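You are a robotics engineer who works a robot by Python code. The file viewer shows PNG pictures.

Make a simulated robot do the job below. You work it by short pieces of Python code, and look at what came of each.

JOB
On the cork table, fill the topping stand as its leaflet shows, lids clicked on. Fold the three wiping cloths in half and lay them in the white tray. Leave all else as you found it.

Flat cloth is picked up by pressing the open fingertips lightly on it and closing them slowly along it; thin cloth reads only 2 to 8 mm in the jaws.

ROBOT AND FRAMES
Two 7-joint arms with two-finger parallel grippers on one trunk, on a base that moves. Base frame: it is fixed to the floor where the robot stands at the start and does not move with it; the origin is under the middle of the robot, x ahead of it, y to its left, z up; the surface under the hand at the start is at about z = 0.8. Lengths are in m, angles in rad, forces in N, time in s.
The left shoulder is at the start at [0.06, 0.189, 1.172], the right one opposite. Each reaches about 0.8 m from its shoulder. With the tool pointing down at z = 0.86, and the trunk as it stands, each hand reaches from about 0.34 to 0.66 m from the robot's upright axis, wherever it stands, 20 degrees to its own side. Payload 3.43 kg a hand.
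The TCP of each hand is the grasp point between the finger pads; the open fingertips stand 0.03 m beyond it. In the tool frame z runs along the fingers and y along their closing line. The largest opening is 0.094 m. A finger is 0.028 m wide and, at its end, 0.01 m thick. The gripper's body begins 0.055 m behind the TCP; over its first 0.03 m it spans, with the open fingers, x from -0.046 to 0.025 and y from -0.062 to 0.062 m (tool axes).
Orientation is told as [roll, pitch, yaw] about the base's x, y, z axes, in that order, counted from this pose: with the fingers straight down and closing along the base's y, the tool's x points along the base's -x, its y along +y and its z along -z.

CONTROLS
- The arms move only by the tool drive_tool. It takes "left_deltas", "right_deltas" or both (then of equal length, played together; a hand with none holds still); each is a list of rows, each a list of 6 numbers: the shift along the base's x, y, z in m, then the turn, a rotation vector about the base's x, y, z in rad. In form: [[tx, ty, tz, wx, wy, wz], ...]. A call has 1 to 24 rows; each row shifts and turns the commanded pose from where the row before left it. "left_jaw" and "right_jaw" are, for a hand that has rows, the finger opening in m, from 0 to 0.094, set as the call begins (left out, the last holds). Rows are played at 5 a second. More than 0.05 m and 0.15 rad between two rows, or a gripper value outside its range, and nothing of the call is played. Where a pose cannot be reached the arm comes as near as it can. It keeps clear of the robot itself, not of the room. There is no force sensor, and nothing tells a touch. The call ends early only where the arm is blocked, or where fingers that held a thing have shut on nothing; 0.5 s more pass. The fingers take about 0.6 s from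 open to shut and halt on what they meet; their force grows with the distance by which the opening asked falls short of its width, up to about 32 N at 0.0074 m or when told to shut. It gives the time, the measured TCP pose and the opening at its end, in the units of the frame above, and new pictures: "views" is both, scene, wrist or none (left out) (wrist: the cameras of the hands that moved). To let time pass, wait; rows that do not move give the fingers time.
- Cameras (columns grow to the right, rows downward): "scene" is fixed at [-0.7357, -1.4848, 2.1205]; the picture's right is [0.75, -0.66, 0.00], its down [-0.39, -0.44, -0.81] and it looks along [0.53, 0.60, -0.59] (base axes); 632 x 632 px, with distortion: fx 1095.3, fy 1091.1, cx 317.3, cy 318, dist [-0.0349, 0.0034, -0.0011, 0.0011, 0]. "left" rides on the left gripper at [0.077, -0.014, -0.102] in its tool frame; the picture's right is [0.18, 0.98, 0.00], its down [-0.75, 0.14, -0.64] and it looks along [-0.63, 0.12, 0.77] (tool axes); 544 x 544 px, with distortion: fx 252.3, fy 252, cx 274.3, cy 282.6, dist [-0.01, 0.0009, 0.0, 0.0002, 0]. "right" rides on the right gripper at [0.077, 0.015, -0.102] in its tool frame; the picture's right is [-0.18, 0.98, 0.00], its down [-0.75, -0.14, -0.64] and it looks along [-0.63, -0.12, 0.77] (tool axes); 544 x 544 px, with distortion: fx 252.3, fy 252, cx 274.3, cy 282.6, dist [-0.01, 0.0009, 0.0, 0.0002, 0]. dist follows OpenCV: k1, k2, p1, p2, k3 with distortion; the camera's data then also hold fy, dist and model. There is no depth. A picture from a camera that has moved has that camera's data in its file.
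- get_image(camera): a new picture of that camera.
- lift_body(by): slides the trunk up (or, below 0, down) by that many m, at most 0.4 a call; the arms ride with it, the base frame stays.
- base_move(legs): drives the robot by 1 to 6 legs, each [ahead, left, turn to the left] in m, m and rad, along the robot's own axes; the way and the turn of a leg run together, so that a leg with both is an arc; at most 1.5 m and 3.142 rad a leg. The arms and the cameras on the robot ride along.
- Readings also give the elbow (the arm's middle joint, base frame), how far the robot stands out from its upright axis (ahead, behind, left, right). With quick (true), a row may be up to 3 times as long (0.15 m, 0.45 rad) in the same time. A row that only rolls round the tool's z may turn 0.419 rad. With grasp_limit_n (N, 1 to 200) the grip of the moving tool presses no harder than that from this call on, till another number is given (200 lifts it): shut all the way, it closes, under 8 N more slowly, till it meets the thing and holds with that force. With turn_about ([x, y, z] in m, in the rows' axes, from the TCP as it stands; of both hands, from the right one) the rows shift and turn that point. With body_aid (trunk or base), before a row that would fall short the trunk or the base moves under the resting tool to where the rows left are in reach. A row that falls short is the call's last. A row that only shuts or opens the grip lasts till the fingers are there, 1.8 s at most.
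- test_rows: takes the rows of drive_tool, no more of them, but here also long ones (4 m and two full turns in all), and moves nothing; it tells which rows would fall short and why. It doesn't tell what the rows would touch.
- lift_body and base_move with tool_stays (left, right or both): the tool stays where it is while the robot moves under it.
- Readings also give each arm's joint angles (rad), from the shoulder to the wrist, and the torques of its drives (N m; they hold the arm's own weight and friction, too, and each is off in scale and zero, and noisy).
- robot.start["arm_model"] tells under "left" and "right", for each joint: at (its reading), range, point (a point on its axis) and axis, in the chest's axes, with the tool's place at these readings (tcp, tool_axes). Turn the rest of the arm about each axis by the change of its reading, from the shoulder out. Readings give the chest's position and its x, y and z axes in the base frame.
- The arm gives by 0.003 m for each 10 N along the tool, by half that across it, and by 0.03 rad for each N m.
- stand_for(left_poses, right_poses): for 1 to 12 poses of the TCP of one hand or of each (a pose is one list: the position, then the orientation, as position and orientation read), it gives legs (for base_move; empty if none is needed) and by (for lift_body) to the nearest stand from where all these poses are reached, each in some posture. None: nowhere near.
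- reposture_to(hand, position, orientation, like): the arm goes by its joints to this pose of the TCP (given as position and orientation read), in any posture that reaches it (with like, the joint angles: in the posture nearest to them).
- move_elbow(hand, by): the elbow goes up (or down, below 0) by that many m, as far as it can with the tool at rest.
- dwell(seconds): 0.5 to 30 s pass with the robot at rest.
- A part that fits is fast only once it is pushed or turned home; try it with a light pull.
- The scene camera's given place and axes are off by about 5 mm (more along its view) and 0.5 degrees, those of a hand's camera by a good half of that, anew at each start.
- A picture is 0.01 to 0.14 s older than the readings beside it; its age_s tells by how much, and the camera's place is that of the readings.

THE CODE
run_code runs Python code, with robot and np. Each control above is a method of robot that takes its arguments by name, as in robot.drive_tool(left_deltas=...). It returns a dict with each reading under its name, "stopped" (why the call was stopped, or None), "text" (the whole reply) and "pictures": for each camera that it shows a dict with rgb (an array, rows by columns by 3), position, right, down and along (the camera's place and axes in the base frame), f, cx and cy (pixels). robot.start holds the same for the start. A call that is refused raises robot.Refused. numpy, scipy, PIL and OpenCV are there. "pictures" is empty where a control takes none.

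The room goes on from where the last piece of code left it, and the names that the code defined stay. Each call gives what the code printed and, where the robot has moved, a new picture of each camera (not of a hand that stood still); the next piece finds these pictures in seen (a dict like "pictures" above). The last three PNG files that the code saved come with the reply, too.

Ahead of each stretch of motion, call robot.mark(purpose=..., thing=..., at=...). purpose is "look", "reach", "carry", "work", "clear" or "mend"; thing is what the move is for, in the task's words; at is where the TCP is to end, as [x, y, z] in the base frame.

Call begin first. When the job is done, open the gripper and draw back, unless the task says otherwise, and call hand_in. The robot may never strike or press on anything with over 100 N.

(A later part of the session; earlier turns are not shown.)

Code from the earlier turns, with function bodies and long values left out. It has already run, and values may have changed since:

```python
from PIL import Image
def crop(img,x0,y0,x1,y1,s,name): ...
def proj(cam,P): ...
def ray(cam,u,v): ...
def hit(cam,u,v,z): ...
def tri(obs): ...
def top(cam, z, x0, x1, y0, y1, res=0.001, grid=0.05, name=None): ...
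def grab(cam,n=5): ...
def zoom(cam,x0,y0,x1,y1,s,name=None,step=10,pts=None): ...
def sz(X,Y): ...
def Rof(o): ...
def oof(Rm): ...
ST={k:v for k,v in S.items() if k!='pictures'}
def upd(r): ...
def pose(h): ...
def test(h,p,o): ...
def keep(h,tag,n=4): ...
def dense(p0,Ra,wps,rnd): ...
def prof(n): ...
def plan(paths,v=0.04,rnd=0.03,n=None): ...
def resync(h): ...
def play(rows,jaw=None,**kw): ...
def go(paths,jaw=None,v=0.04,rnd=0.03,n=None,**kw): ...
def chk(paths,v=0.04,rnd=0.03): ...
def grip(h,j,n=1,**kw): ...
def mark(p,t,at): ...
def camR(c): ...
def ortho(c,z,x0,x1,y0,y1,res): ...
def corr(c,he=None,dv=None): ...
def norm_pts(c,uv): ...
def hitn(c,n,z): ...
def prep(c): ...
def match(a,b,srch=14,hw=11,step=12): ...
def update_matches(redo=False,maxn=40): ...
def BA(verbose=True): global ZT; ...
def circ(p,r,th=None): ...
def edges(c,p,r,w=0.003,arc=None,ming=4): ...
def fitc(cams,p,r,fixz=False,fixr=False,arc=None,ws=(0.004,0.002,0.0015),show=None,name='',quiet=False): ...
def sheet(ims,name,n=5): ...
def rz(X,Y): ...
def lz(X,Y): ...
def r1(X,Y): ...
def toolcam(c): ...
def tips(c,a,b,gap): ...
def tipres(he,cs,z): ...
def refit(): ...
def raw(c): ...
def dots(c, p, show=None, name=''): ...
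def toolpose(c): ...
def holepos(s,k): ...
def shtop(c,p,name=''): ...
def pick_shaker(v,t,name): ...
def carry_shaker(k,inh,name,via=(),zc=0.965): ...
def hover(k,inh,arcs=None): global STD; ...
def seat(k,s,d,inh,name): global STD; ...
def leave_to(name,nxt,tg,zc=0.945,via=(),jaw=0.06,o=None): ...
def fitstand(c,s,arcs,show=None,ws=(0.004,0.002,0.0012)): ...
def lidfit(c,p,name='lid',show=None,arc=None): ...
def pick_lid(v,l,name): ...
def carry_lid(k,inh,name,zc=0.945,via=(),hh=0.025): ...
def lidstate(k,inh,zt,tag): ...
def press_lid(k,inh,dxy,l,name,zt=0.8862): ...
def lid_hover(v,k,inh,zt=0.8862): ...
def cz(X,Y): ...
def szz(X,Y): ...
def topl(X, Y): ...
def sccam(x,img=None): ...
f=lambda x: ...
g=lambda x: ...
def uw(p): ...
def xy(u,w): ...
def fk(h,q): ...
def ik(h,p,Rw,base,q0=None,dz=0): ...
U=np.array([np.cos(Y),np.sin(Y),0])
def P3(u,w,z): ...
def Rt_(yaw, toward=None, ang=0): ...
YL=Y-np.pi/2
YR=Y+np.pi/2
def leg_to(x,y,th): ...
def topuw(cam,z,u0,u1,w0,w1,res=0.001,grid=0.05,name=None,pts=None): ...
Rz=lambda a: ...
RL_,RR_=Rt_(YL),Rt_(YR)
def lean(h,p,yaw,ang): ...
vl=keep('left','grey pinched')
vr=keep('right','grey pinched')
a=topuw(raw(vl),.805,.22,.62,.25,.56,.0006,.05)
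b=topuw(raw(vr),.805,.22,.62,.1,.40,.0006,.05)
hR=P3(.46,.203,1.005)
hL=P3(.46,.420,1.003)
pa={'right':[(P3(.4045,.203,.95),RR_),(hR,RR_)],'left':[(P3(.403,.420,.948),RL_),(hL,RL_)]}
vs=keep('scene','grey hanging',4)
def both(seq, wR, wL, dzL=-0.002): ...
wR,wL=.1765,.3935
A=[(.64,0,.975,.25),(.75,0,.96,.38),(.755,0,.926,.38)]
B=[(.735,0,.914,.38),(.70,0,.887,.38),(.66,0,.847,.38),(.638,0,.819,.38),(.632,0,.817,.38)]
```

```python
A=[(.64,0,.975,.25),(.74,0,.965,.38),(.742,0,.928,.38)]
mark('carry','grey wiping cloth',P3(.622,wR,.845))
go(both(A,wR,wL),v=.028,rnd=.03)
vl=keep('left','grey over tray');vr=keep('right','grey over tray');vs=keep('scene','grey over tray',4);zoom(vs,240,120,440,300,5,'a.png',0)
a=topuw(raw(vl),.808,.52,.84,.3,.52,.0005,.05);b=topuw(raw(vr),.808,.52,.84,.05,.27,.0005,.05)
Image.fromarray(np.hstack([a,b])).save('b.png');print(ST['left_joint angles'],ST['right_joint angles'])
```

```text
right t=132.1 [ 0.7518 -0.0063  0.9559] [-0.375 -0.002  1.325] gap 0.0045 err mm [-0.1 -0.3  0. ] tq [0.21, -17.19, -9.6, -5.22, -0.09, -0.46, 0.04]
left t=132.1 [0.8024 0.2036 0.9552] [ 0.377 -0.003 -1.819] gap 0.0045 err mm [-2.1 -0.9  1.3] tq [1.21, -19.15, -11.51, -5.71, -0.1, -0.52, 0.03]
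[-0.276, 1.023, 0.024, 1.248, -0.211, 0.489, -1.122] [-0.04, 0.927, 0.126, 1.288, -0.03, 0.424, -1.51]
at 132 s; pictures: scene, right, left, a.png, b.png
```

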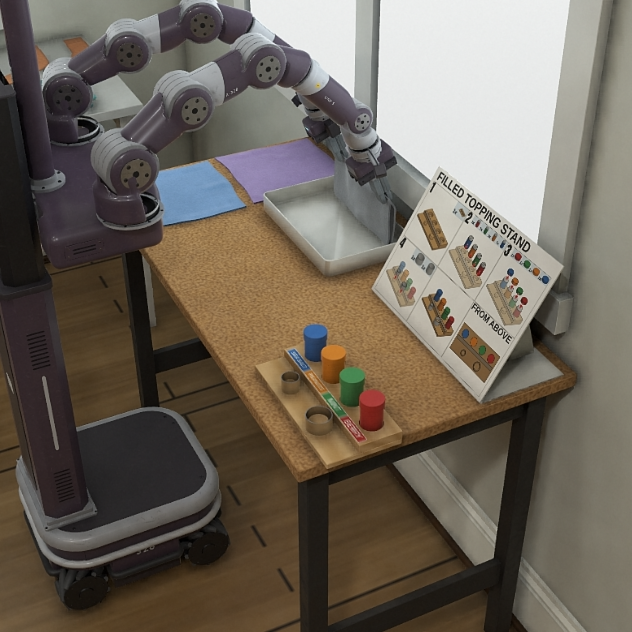

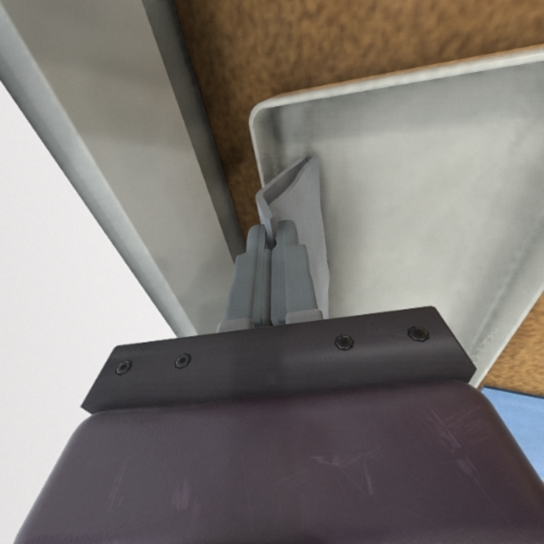

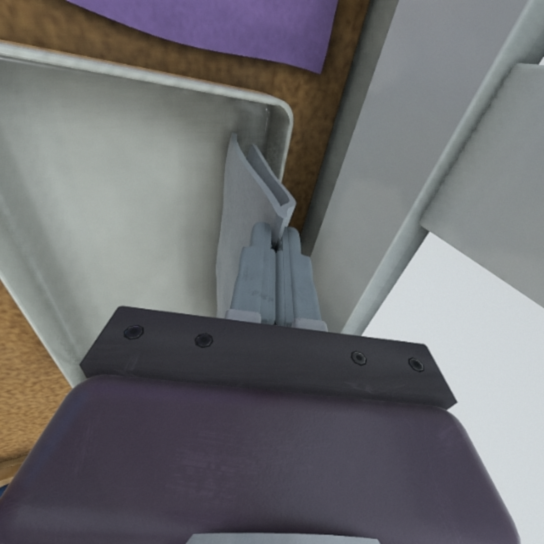

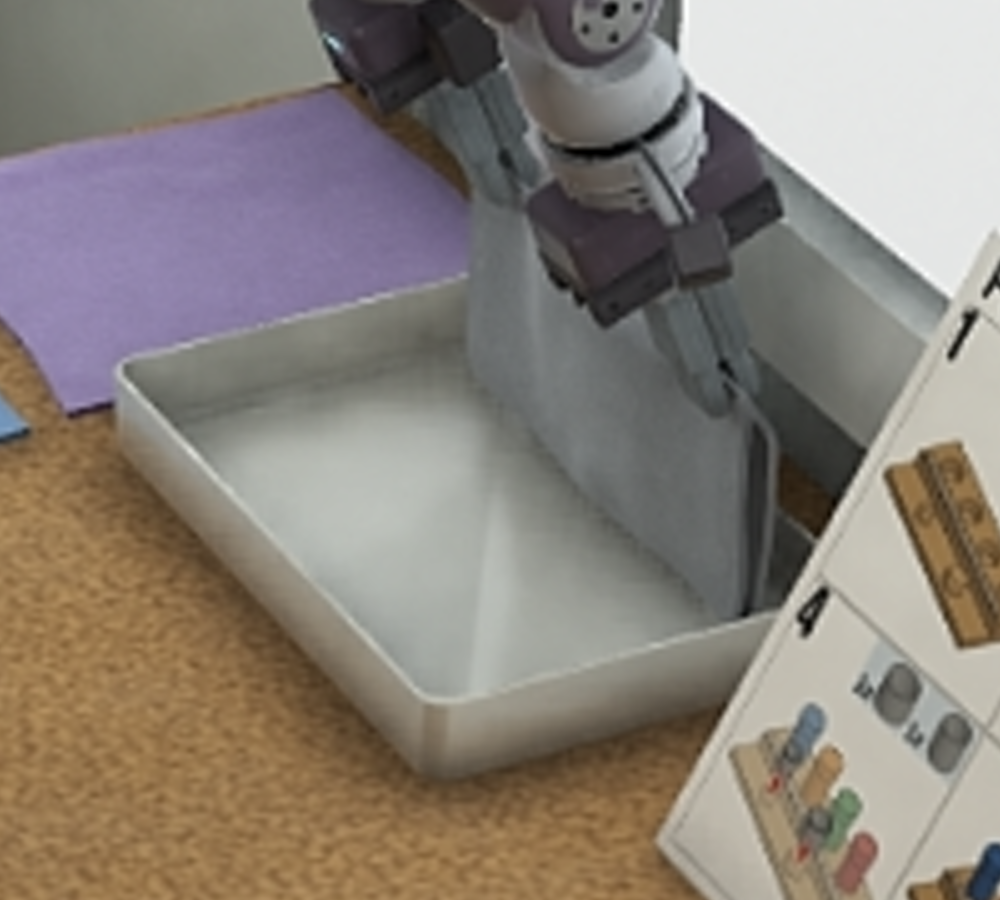

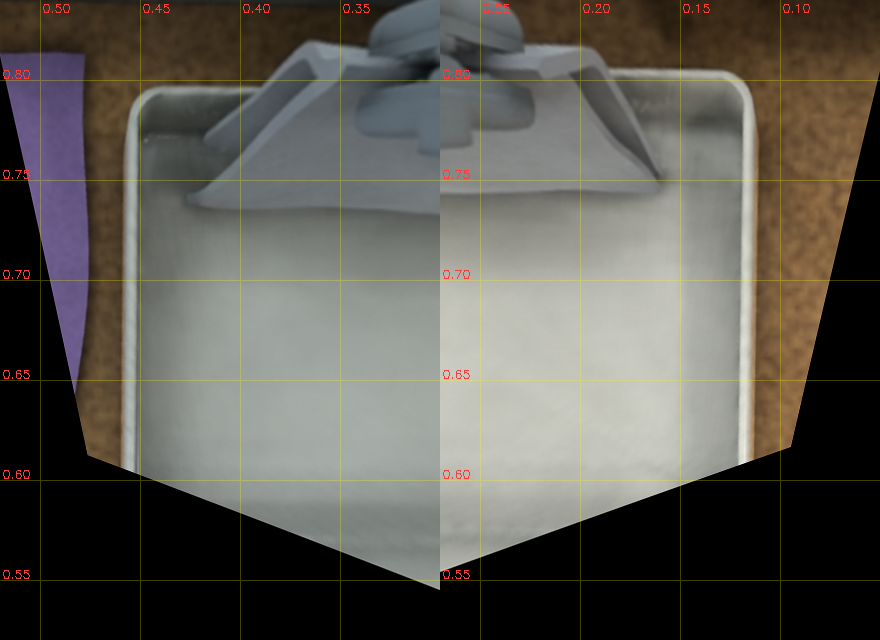

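```python
B=[(.727,0,.922,.38),(.697,0,.893,.38),(.659,0,.85,.38),(.636,0,.823,.38),(.630,0,.820,.38)]
go(both(B,wR,wL),v=.018,rnd=.015)
vl=keep('left','grey laid');vr=keep('right','grey laid');vs=keep('scene','grey laid',4);zoom(vs,240,120,440,300,5,'a.png',0)
a=topuw(raw(vl),.808,.52,.84,.3,.52,.0005,.05);b=topuw(raw(vr),.808,.52,.84,.05,.27,.0005,.05)
Image.fromarray(np.hstack([a,b])).save('b.png');print(ST['left_joint angles'],ST['right_joint angles'])
```

```text
right t=135.6 [0.6429 0.0213 0.8479] [-0.379  0.002  1.325] gap 0.0045 err mm [-0.3  0.2  0. ] tq [0.09, -13.18, -8.02, -3.33, -0.05, -0.35, -0.05]
left t=135.6 [0.6932 0.2309 0.8471] [ 0.377 -0.003 -1.819] gap 0.0045 err mm [-2.6 -0.7  1.2] tq [1.39, -15.71, -10.03, -4.0, -0.05, -0.25, 0.02]
[-0.351, 0.703, 0.775, 1.225, -1.012, 0.147, -0.232] [-0.052, 0.576, 0.958, 1.187, -0.45, 0.045, -1.075]
at 136 s; pictures: scene, right, left, a.png, b.png
```

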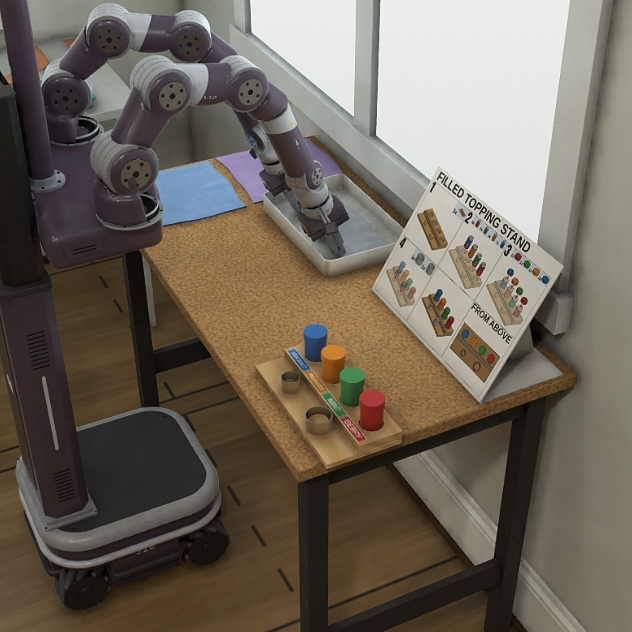

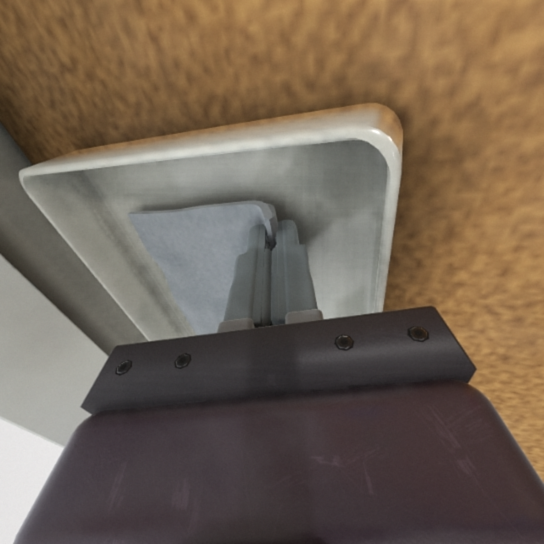

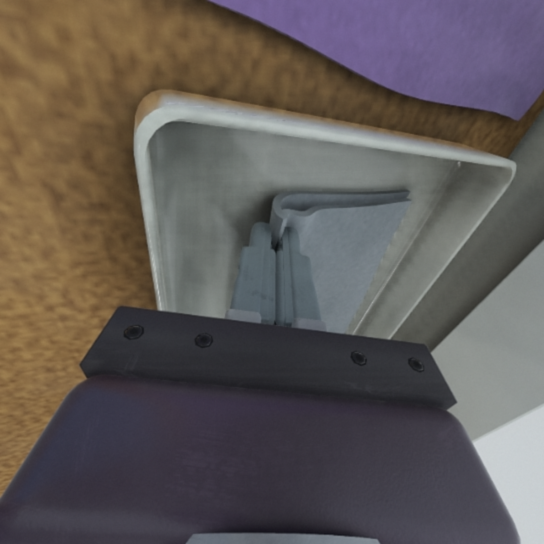

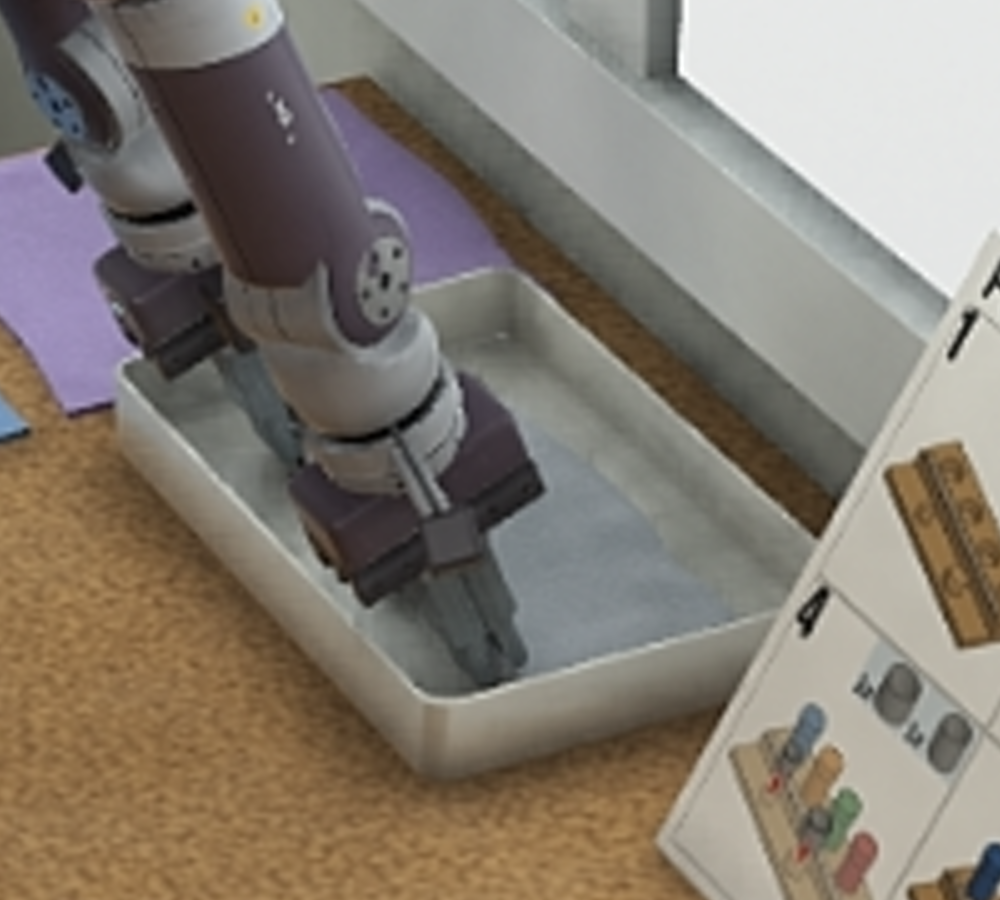

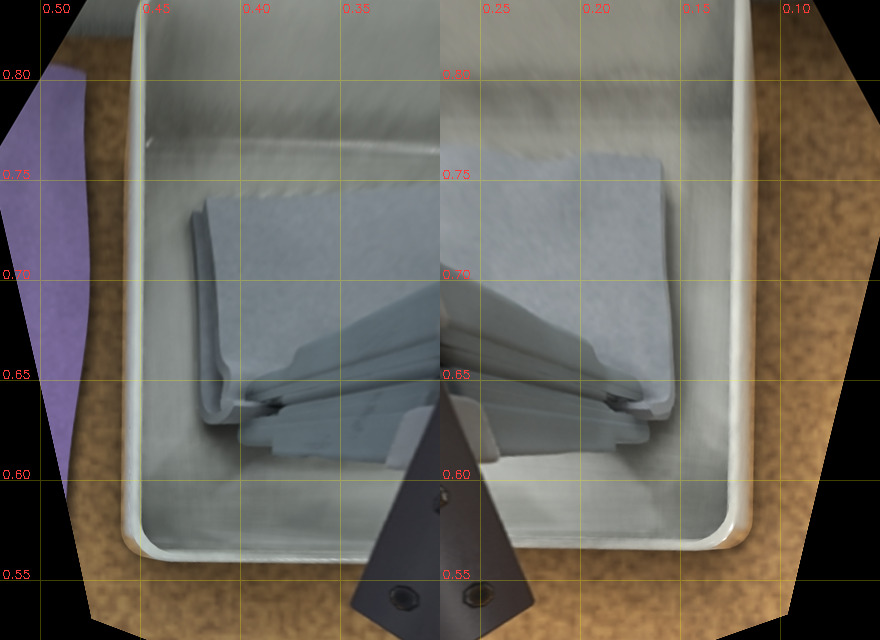

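```python
mark('clear','grey wiping cloth',P3(.595,wR,.92))
play({'right':np.zeros((1,6)),'left':np.zeros((1,6))},{'right':0.022,'left':0.022})
go(both([(.618,0,.829,.38),(.612,0,.85,.36),(.60,0,.90,.25)],wR,wL),v=.025,rnd=.01)
vl=keep('left','grey left');vr=keep('right','grey left');vs=keep('scene','grey left',4);zoom(vs,240,120,440,300,5,'a.png',0)
a=topuw(raw(vl),.808,.52,.84,.25,.52,.0005,.05);b=topuw(raw(vr),.808,.52,.84,.05,.32,.0005,.05)
Image.fromarray(np.hstack([a,b])).save('b.png');print(ST['left_joint angles'],ST['right_joint angles'])
```

```text
right t=136.2 [0.6432 0.0212 0.8479] [-0.377  0.     1.325] gap 0.0215 err mm [-0.   0.1  0. ] tq [0.22, -14.16, -7.84, -3.54, -0.12, -0.37, 0.01]
left t=136.2 [0.6935 0.231  0.8471] [ 0.375 -0.003 -1.819] gap 0.0215 err mm [-2.3 -0.6  1.2] tq [1.17, -16.38, -9.55, -3.98, -0.21, -0.26, 0.05]
right t=138.4 [0.6175 0.0274 0.9298] [-0.249  0.004  1.324] gap 0.0215 err mm [-0.2 -0.1  0.7] tq [-0.02, -14.35, -7.49, -3.04, -0.16, -0.26, -0.01]
left t=138.4 [0.6683 0.2383 0.9288] [ 0.253 -0.002 -1.818] gap 0.0215 err mm [-2.   0.3  1.7] tq [1.08, -15.67, -9.51, -3.77, -0.21, -0.4, 0.06]
[-0.351, 0.696, 0.286, 1.684, -0.354, 0.25, -0.881] [-0.054, 0.689, 0.223, 1.82, -0.096, 0.157, -1.429]
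at 138 s; pictures: scene, right, left, a.png, b.png
```

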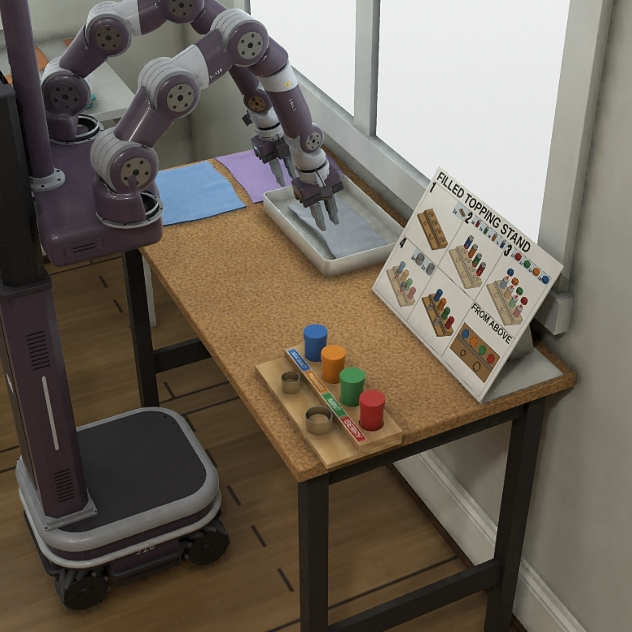

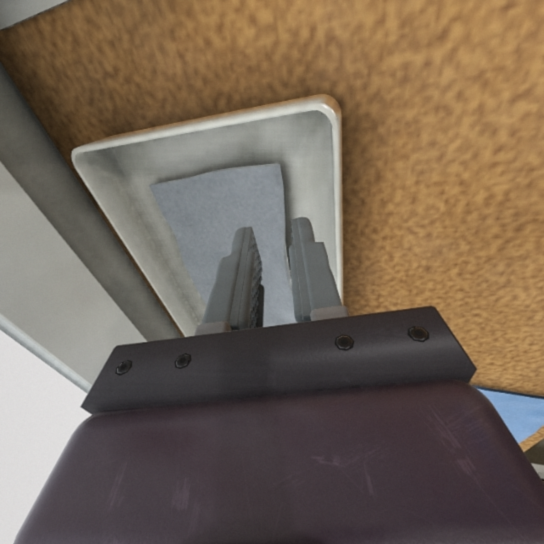

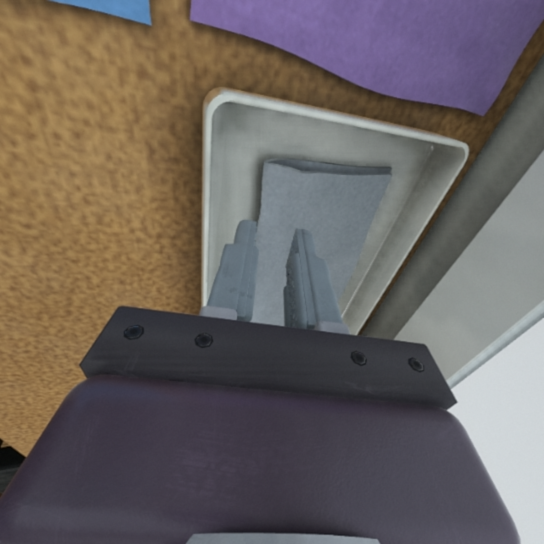

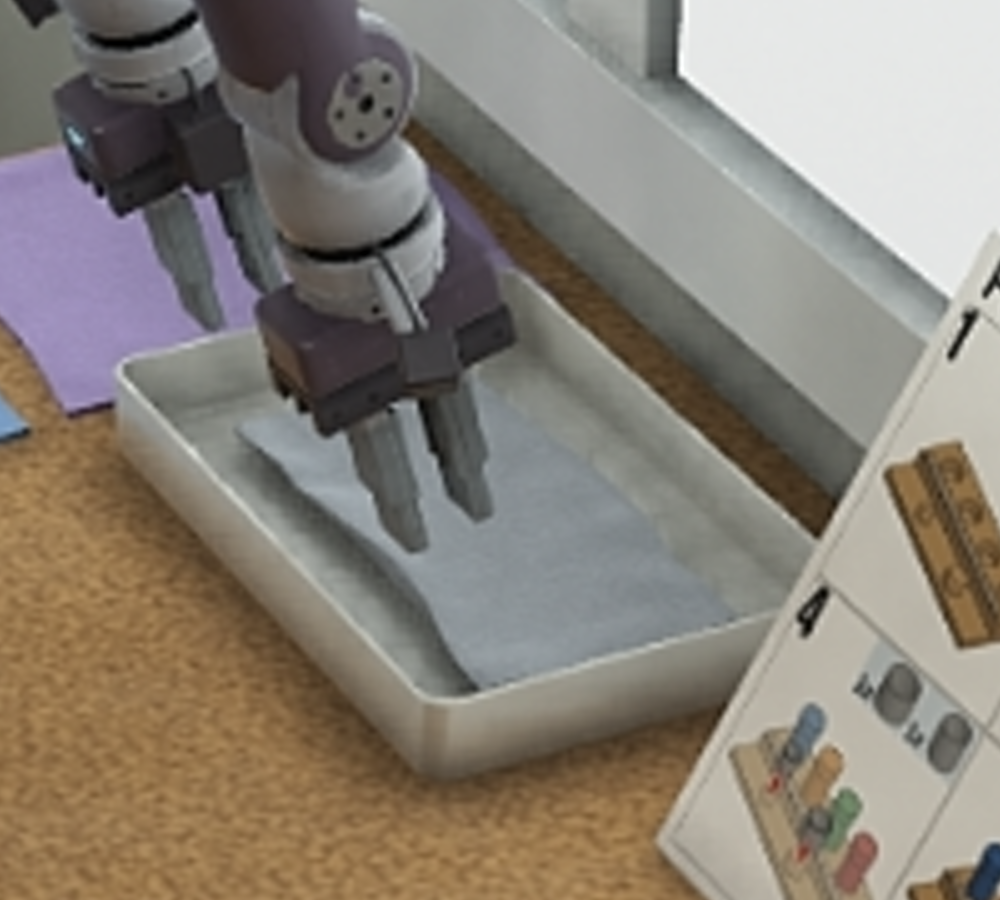

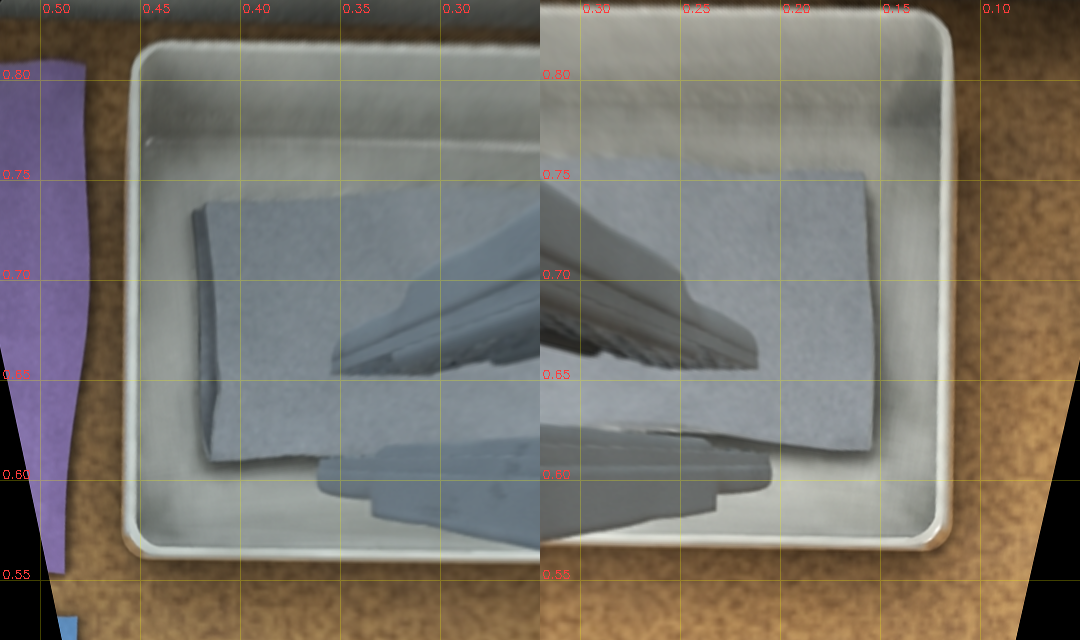

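```python
tR=P3(.402,.507,.92);tL=P3(.404,.718,.92)
pa={'right':[(P3(.50,.36,.95),RR_),(tR,RR_)],'left':[(P3(.50,.575,.95),RL_),(tL,RL_)]}
r=chk(pa,.045,.06);print(r);assert 'every' in r
mark('reach','blue wiping cloth',P3(.402,.507,.835));go(pa,{'left':0.05,'right':0.05},v=.045,rnd=.06)
vl=keep('left','over blue cloth');vr=keep('right','over blue cloth');vs=keep('scene','grey in tray',6)
a=topuw(raw(vl),.803,.22,.62,.5,.8,.0005,.05);b=topuw(raw(vr),.803,.22,.62,.43,.73,.0005,.05)
Image.fromarray(np.hstack([a,b])).save('a.png');zoom(vs,250,160,420,290,6,'b.png',0);print(ST['left_joint angles'],ST['right_joint angles'])
```

```text
every row is in reach
right t=141.5 [0.5129 0.3948 0.9207] [ 0.004 -0.002  1.327] gap 0.0495 err mm [-0.1  0.4  0.7] tq [0.4, -14.92, -7.65, -3.3, -0.05, -0.06, -0.02]
left t=141.5 [0.5645 0.5986 0.9216] [-1.000e-03 -5.000e-03 -1.812e+00] gap 0.0495 err mm [-1.6  0.   1.6] tq [1.33, -11.51, -7.86, -3.02, -0.08, -0.11, 0.05]
[0.635, 0.49, 0.389, 2.066, 0.012, 0.197, -2.21] [-0.953, 0.782, 0.197, 1.648, 0.007, 0.515, -0.63]
at 142 s; pictures: scene, right, left, a.png, b.png
```

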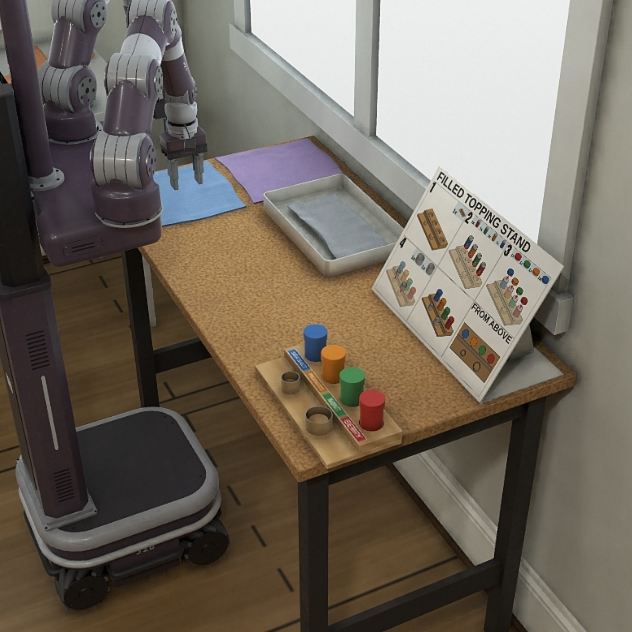

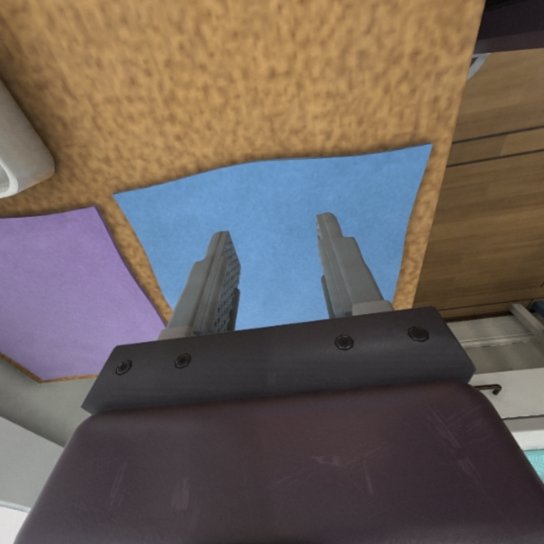

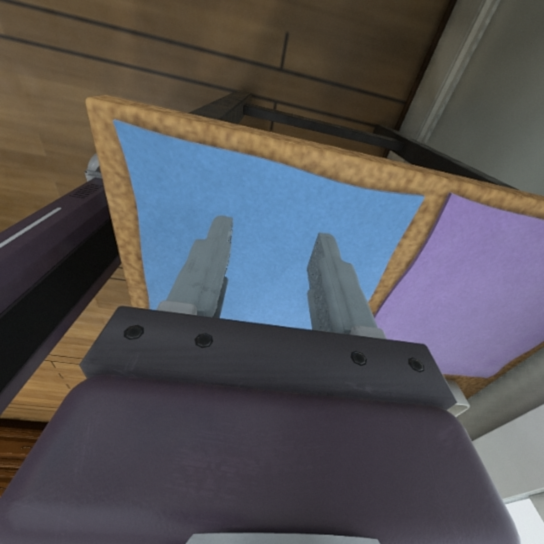

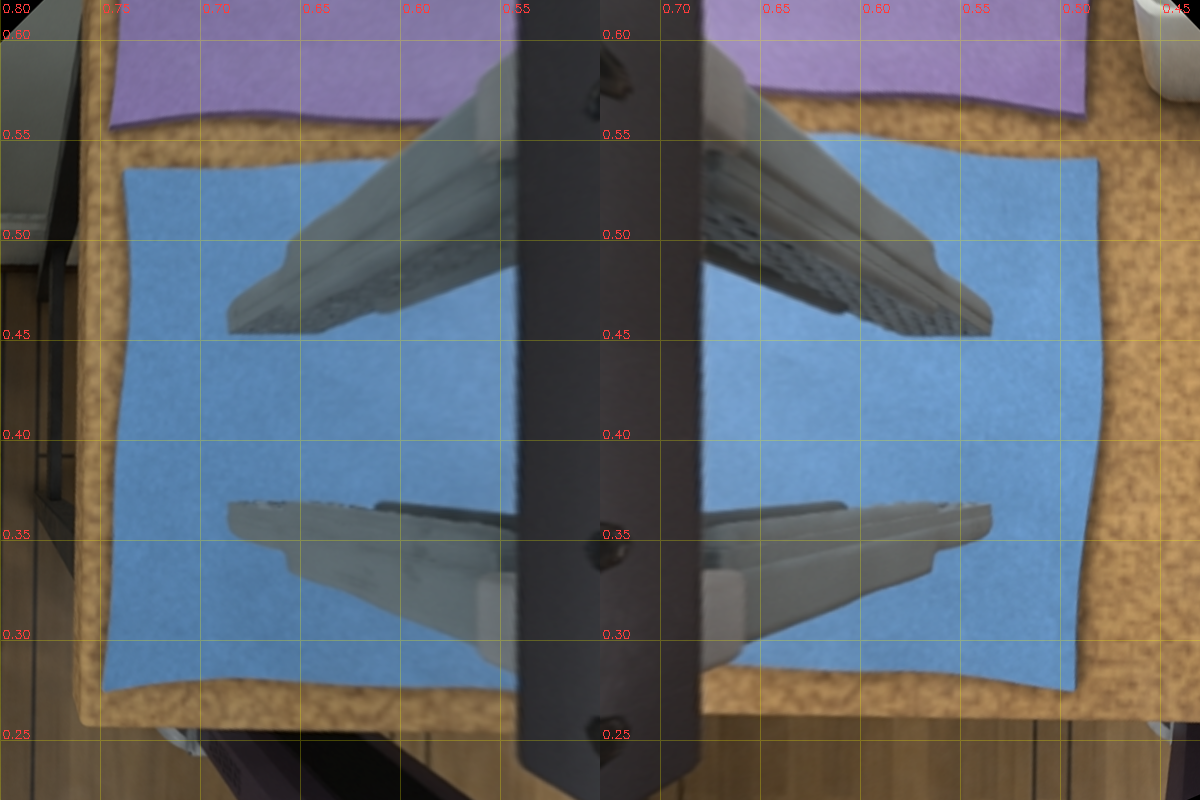

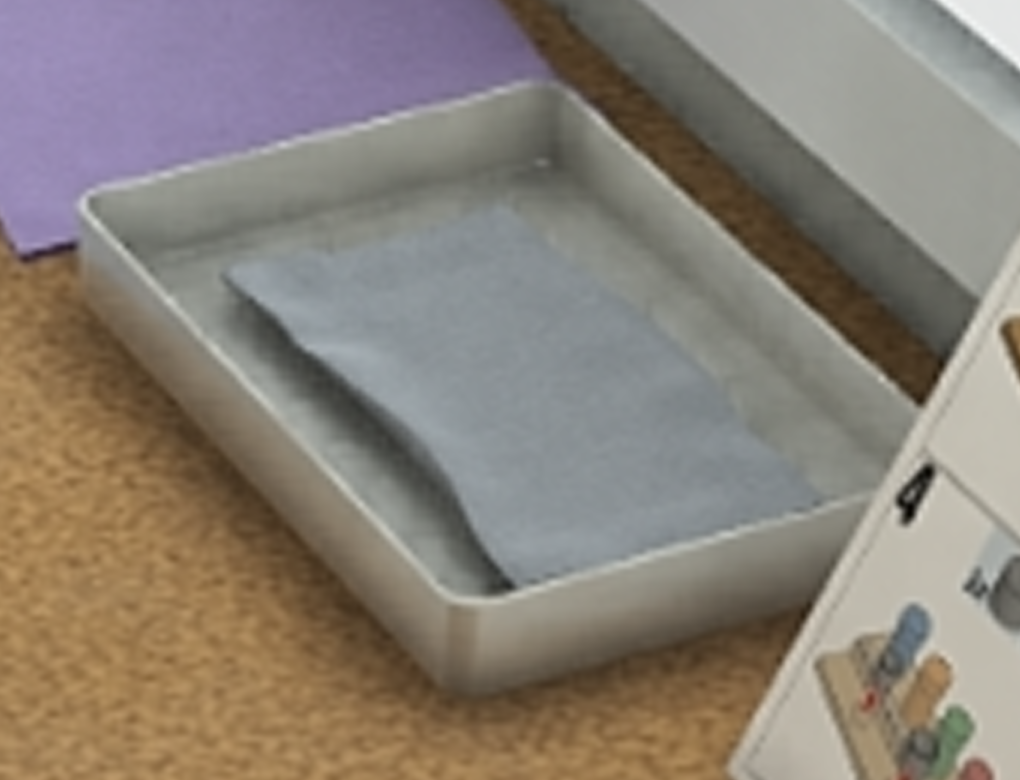

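```python
gR=P3(.4092,.505,.8338);gL=P3(.408,.717,.8312)
go({'right':[(gR+[0,0,.05],RR_),(gR+[0,0,.012],RR_),(gR,RR_)],'left':[(gL+[0,0,.05],RL_),(gL+[0,0,.012],RL_),(gL,RL_)]},v=.022,rnd=.02)
```

```text
right t=142.9 [0.5195 0.3909 0.8378] [ 0.002 -0.002  1.327] gap 0.0495 err mm [0.  0.2 4. ] tq [0.9, -12.22, -5.75, -2.33, -0.19, -0.29, -0.01]
left t=142.9 [0.5684 0.5966 0.8339] [ 0.002 -0.002 -1.812] gap 0.0495 err mm [-1.3 -0.   2.7] tq [1.8, -10.89, -4.91, -0.43, 0.01, 0.43, 0.02]
at 143 s; pictures: scene, right, left
```

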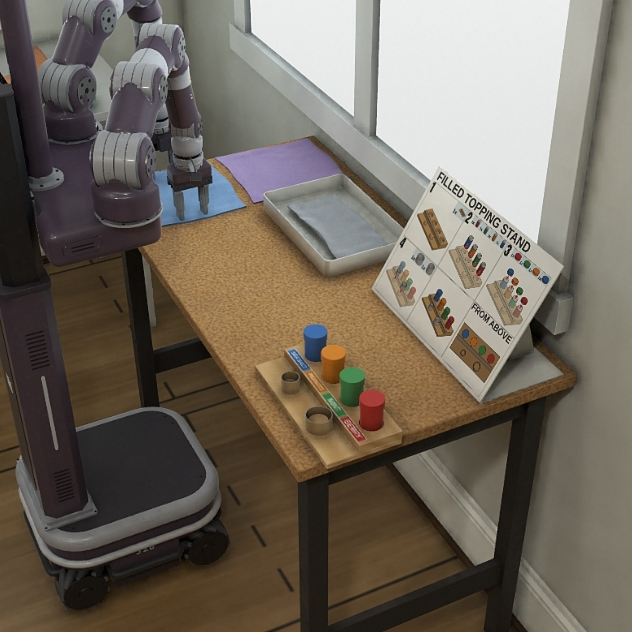

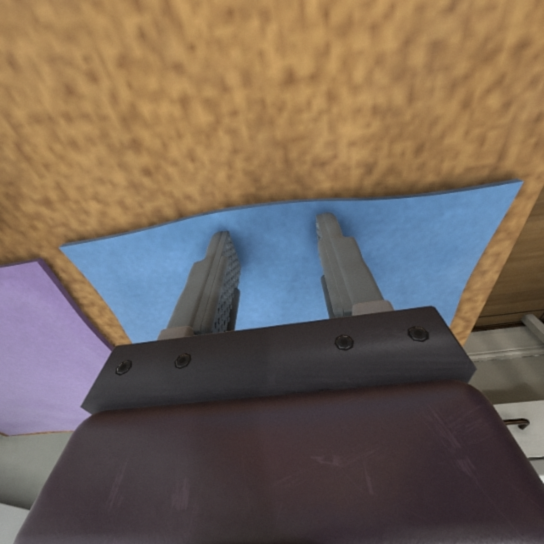

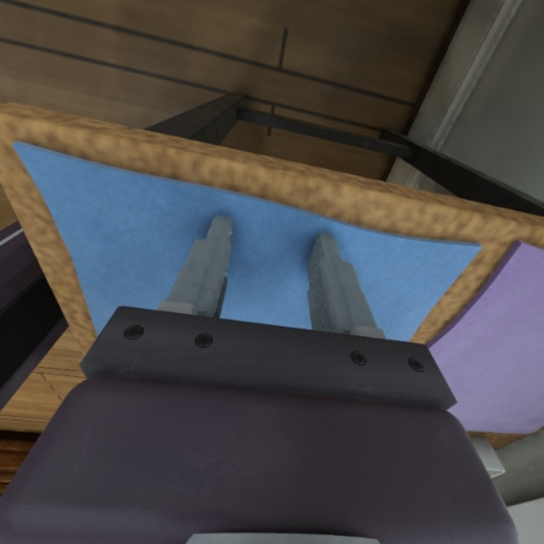

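```python
mark('work','blue wiping cloth',gR+[0,0,.004])
rR=np.zeros((3,6));rL=np.zeros((3,6));rR[0,2]=.0014
play({'right':rR,'left':rL},{'right':0.0,'left':0.0},grasp_limit_n=7)
play({'right':np.zeros((1,6)),'left':np.zeros((1,6))},{'right':0.0,'left':0.0},grasp_limit_n=25)
vl=keep('left','blue pinched');vr=keep('right','blue pinched')
a=topuw(raw(vl),.805,.22,.62,.55,.82,.0006,.05);b=topuw(raw(vr),.805,.22,.62,.42,.69,.0006,.05)
Image.fromarray(np.hstack([a,b])).save('a.png')
```

```text
right t=144.9 [0.5199 0.3914 0.8379] [-0.003 -0.002  1.325] gap 0.031 err mm [0.4 0.7 2.7] tq [1.05, -12.92, -5.41, -2.04, -0.11, -0.18, 0.01]
left t=144.9 [0.5669 0.5966 0.8337] [ 0.    -0.004 -1.813] gap 0.0302 err mm [-2.8 -0.   2.5] tq [0.82, -12.28, -6.43, -1.86, 0.0, -0.1, 0.07]
right t=145.8 [0.5196 0.3917 0.8379] [-0.003  0.     1.323] gap 0.0067 err mm [0.1 1.  2.7] tq [0.82, -12.89, -5.68, -2.01, -0.18, -0.21, -0.03]
left t=145.8 [0.5674 0.5965 0.8337] [ 0.    -0.004 -1.813] gap 0.0055 err mm [-2.3 -0.1  2.5] tq [0.86, -12.48, -6.55, -1.69, -0.15, -0.2, 0.09]
at 146 s; pictures: scene, right, left, a.png
```

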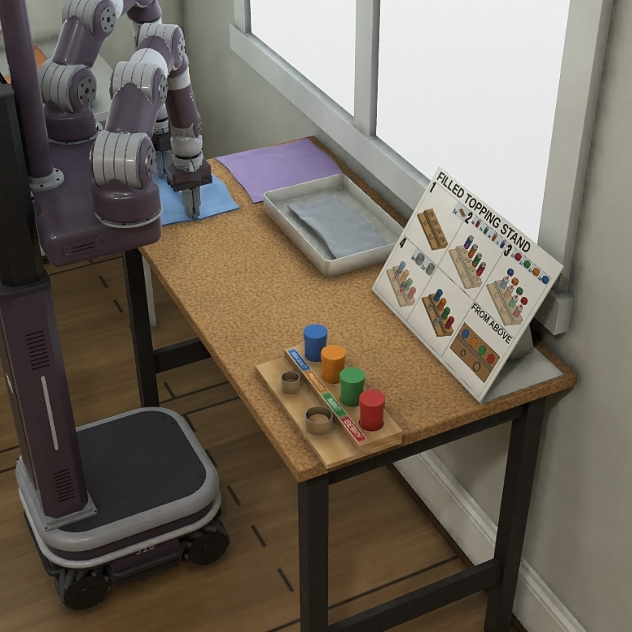

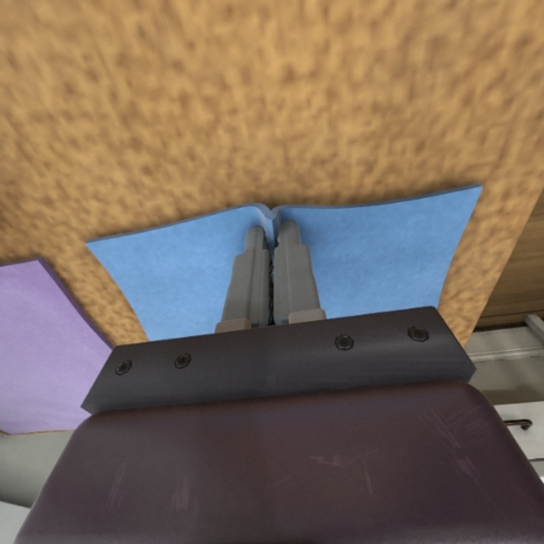

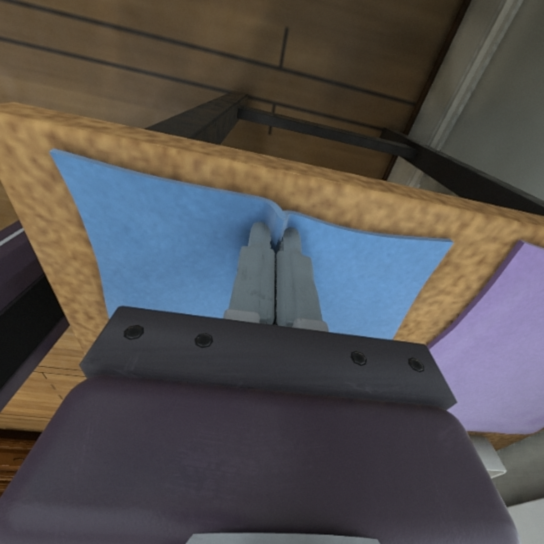

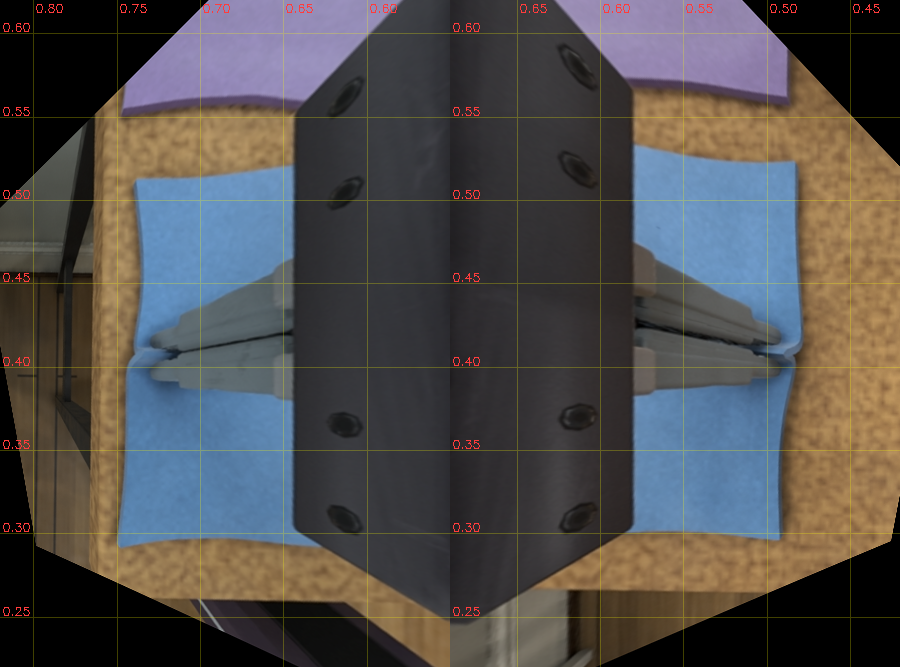

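```python
wR,wL=.179,.391
pa={'right':[(P3(.4092,.505,.95),RR_),(P3(.44,.48,1.012),RR_)],'left':[(P3(.408,.717,.947),RL_),(P3(.44,.692,1.009),RL_)]}
A=both([(.60,.09,.985,.2),(.73,0,.98,.38),(.735,0,.94,.38)],wR,wL)
r=chk({h:pa[h]+A[h] for h in pa},.03,.03);print(r);assert 'every' in r
mark('work','blue wiping cloth',pa['right'][1][0]);go(pa,v=.026,rnd=.03)
vl=keep('left','blue hanging');vr=keep('right','blue hanging');sheet([zoom(x,200,110,360,290,3,None,0) for x in(vl,vr)],'b.png')
assert min(ST['left_finger_gap'],ST['right_finger_gap'])>0.003
mark('carry','blue wiping cloth',P3(.615,wR,.855));go(A,v=.032,rnd=.03)
vl=keep('left','blue over tray');vr=keep('right','blue over tray');vs=keep('scene','blue over tray',4);zoom(vs,240,120,440,300,5,'a.png',0);
```

```text
every row is in reach
right t=148.1 [0.5429 0.3594 1.0124] [-2.000e-03  1.000e-03  1.323e+00] gap 0.0047 err mm [-0.4  0.5  0.4] tq [0.43, -13.65, -8.33, -4.66, -0.19, 0.07, 0.01]
left t=148.1 [0.5932 0.5644 1.011 ] [-0.002 -0.005 -1.813] gap 0.0045 err mm [-1.5 -0.2  2. ] tq [1.85, -10.8, -7.96, -3.95, 0.01, -0.22, 0.03]
right t=152.7 [ 0.7466 -0.0022  0.968 ] [-0.377  0.002  1.327] gap 0.0047 err mm [ 0.9 -0.3  0.1] tq [-0.08, -16.69, -9.58, -5.11, -0.17, -0.48, 0.03]
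left t=152.7 [0.7956 0.2041 0.9672] [ 0.377 -0.003 -1.815] gap 0.0045 err mm [-1.5  0.4  1.3] tq [0.94, -18.58, -11.59, -5.93, -0.27, -0.56, 0.07]
at 153 s; pictures: scene, right, left, b.png, a.png
```

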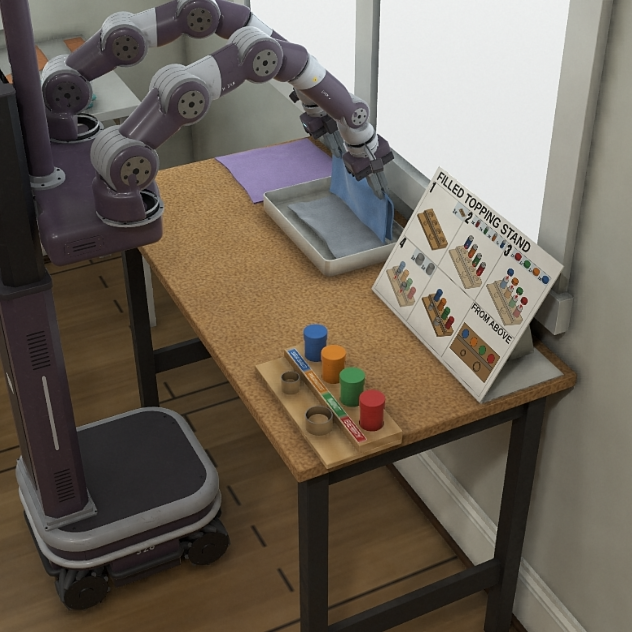

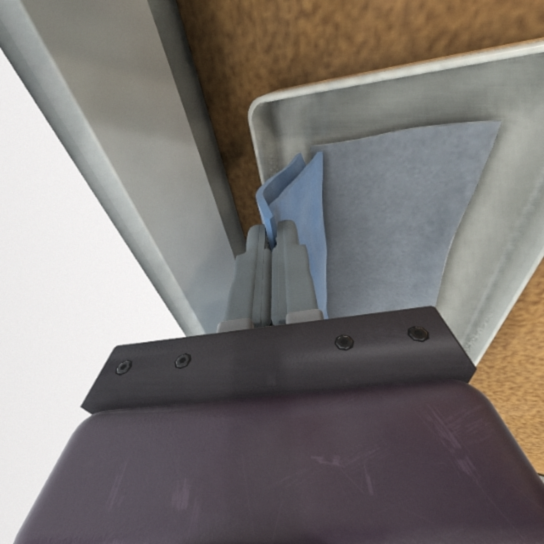

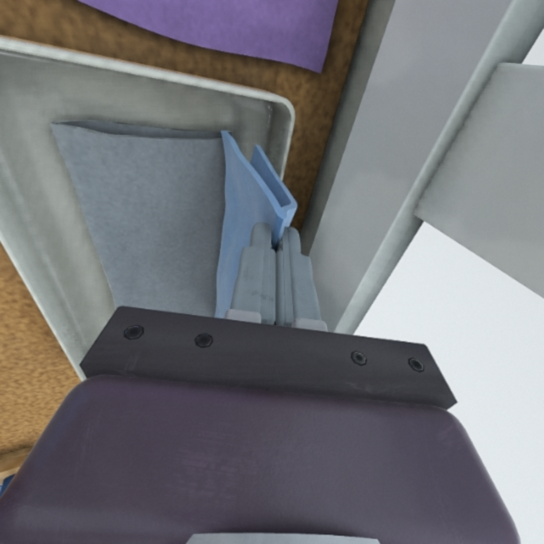

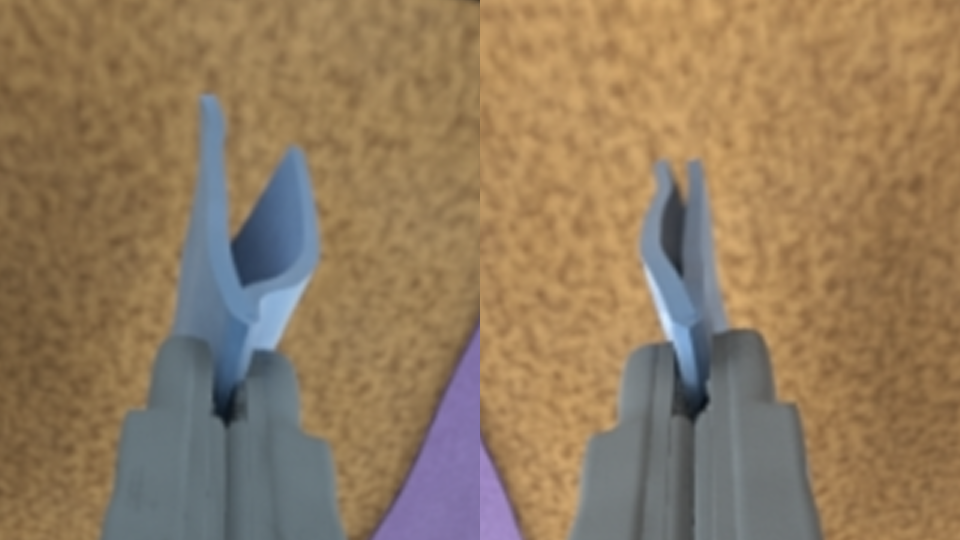

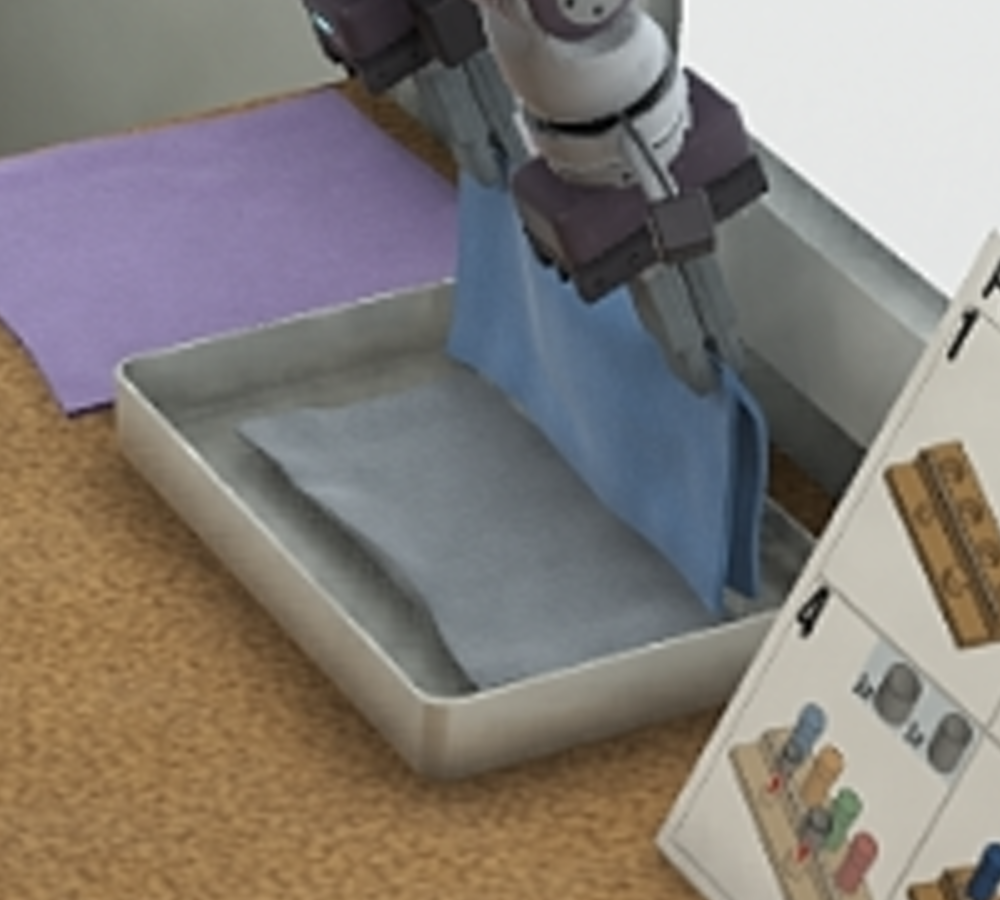

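```python
B=[(.720,0,.934,.38),(.690,0,.904,.38),(.653,0,.860,.38),(.631,0,.833,.38),(.626,0,.829,.38)]
go(both(B,wR,wL),v=.018,rnd=.015)
vl=keep('left','blue laid');vr=keep('right','blue laid');vs=keep('scene','blue laid',4);zoom(vs,240,120,440,300,5,'a.png',0)
a=topuw(raw(vl),.815,.52,.84,.3,.52,.0005,.05);b=topuw(raw(vr),.815,.52,.84,.05,.27,.0005,.05)
Image.fromarray(np.hstack([a,b])).save('b.png');print(ST['left_joint angles'],ST['right_joint angles'])
```

```text
right t=155.8 [0.6405 0.025  0.8578] [-0.38   0.003  1.325] gap 0.0047 err mm [0.6 0.5 0.9] tq [-0.04, -12.94, -7.91, -3.42, -0.07, -0.24, -0.04]
left t=155.8 [0.6888 0.2309 0.8566] [ 0.379 -0.003 -1.815] gap 0.0045 err mm [-2.6  0.7  1.7] tq [1.45, -15.37, -10.01, -4.11, -0.09, -0.25, 0.04]
[-0.358, 0.661, 0.833, 1.201, -0.969, 0.157, -0.267] [-0.061, 0.543, 0.995, 1.178, -0.517, 0.052, -1.004]
at 156 s; pictures: scene, right, left, a.png, b.png
```

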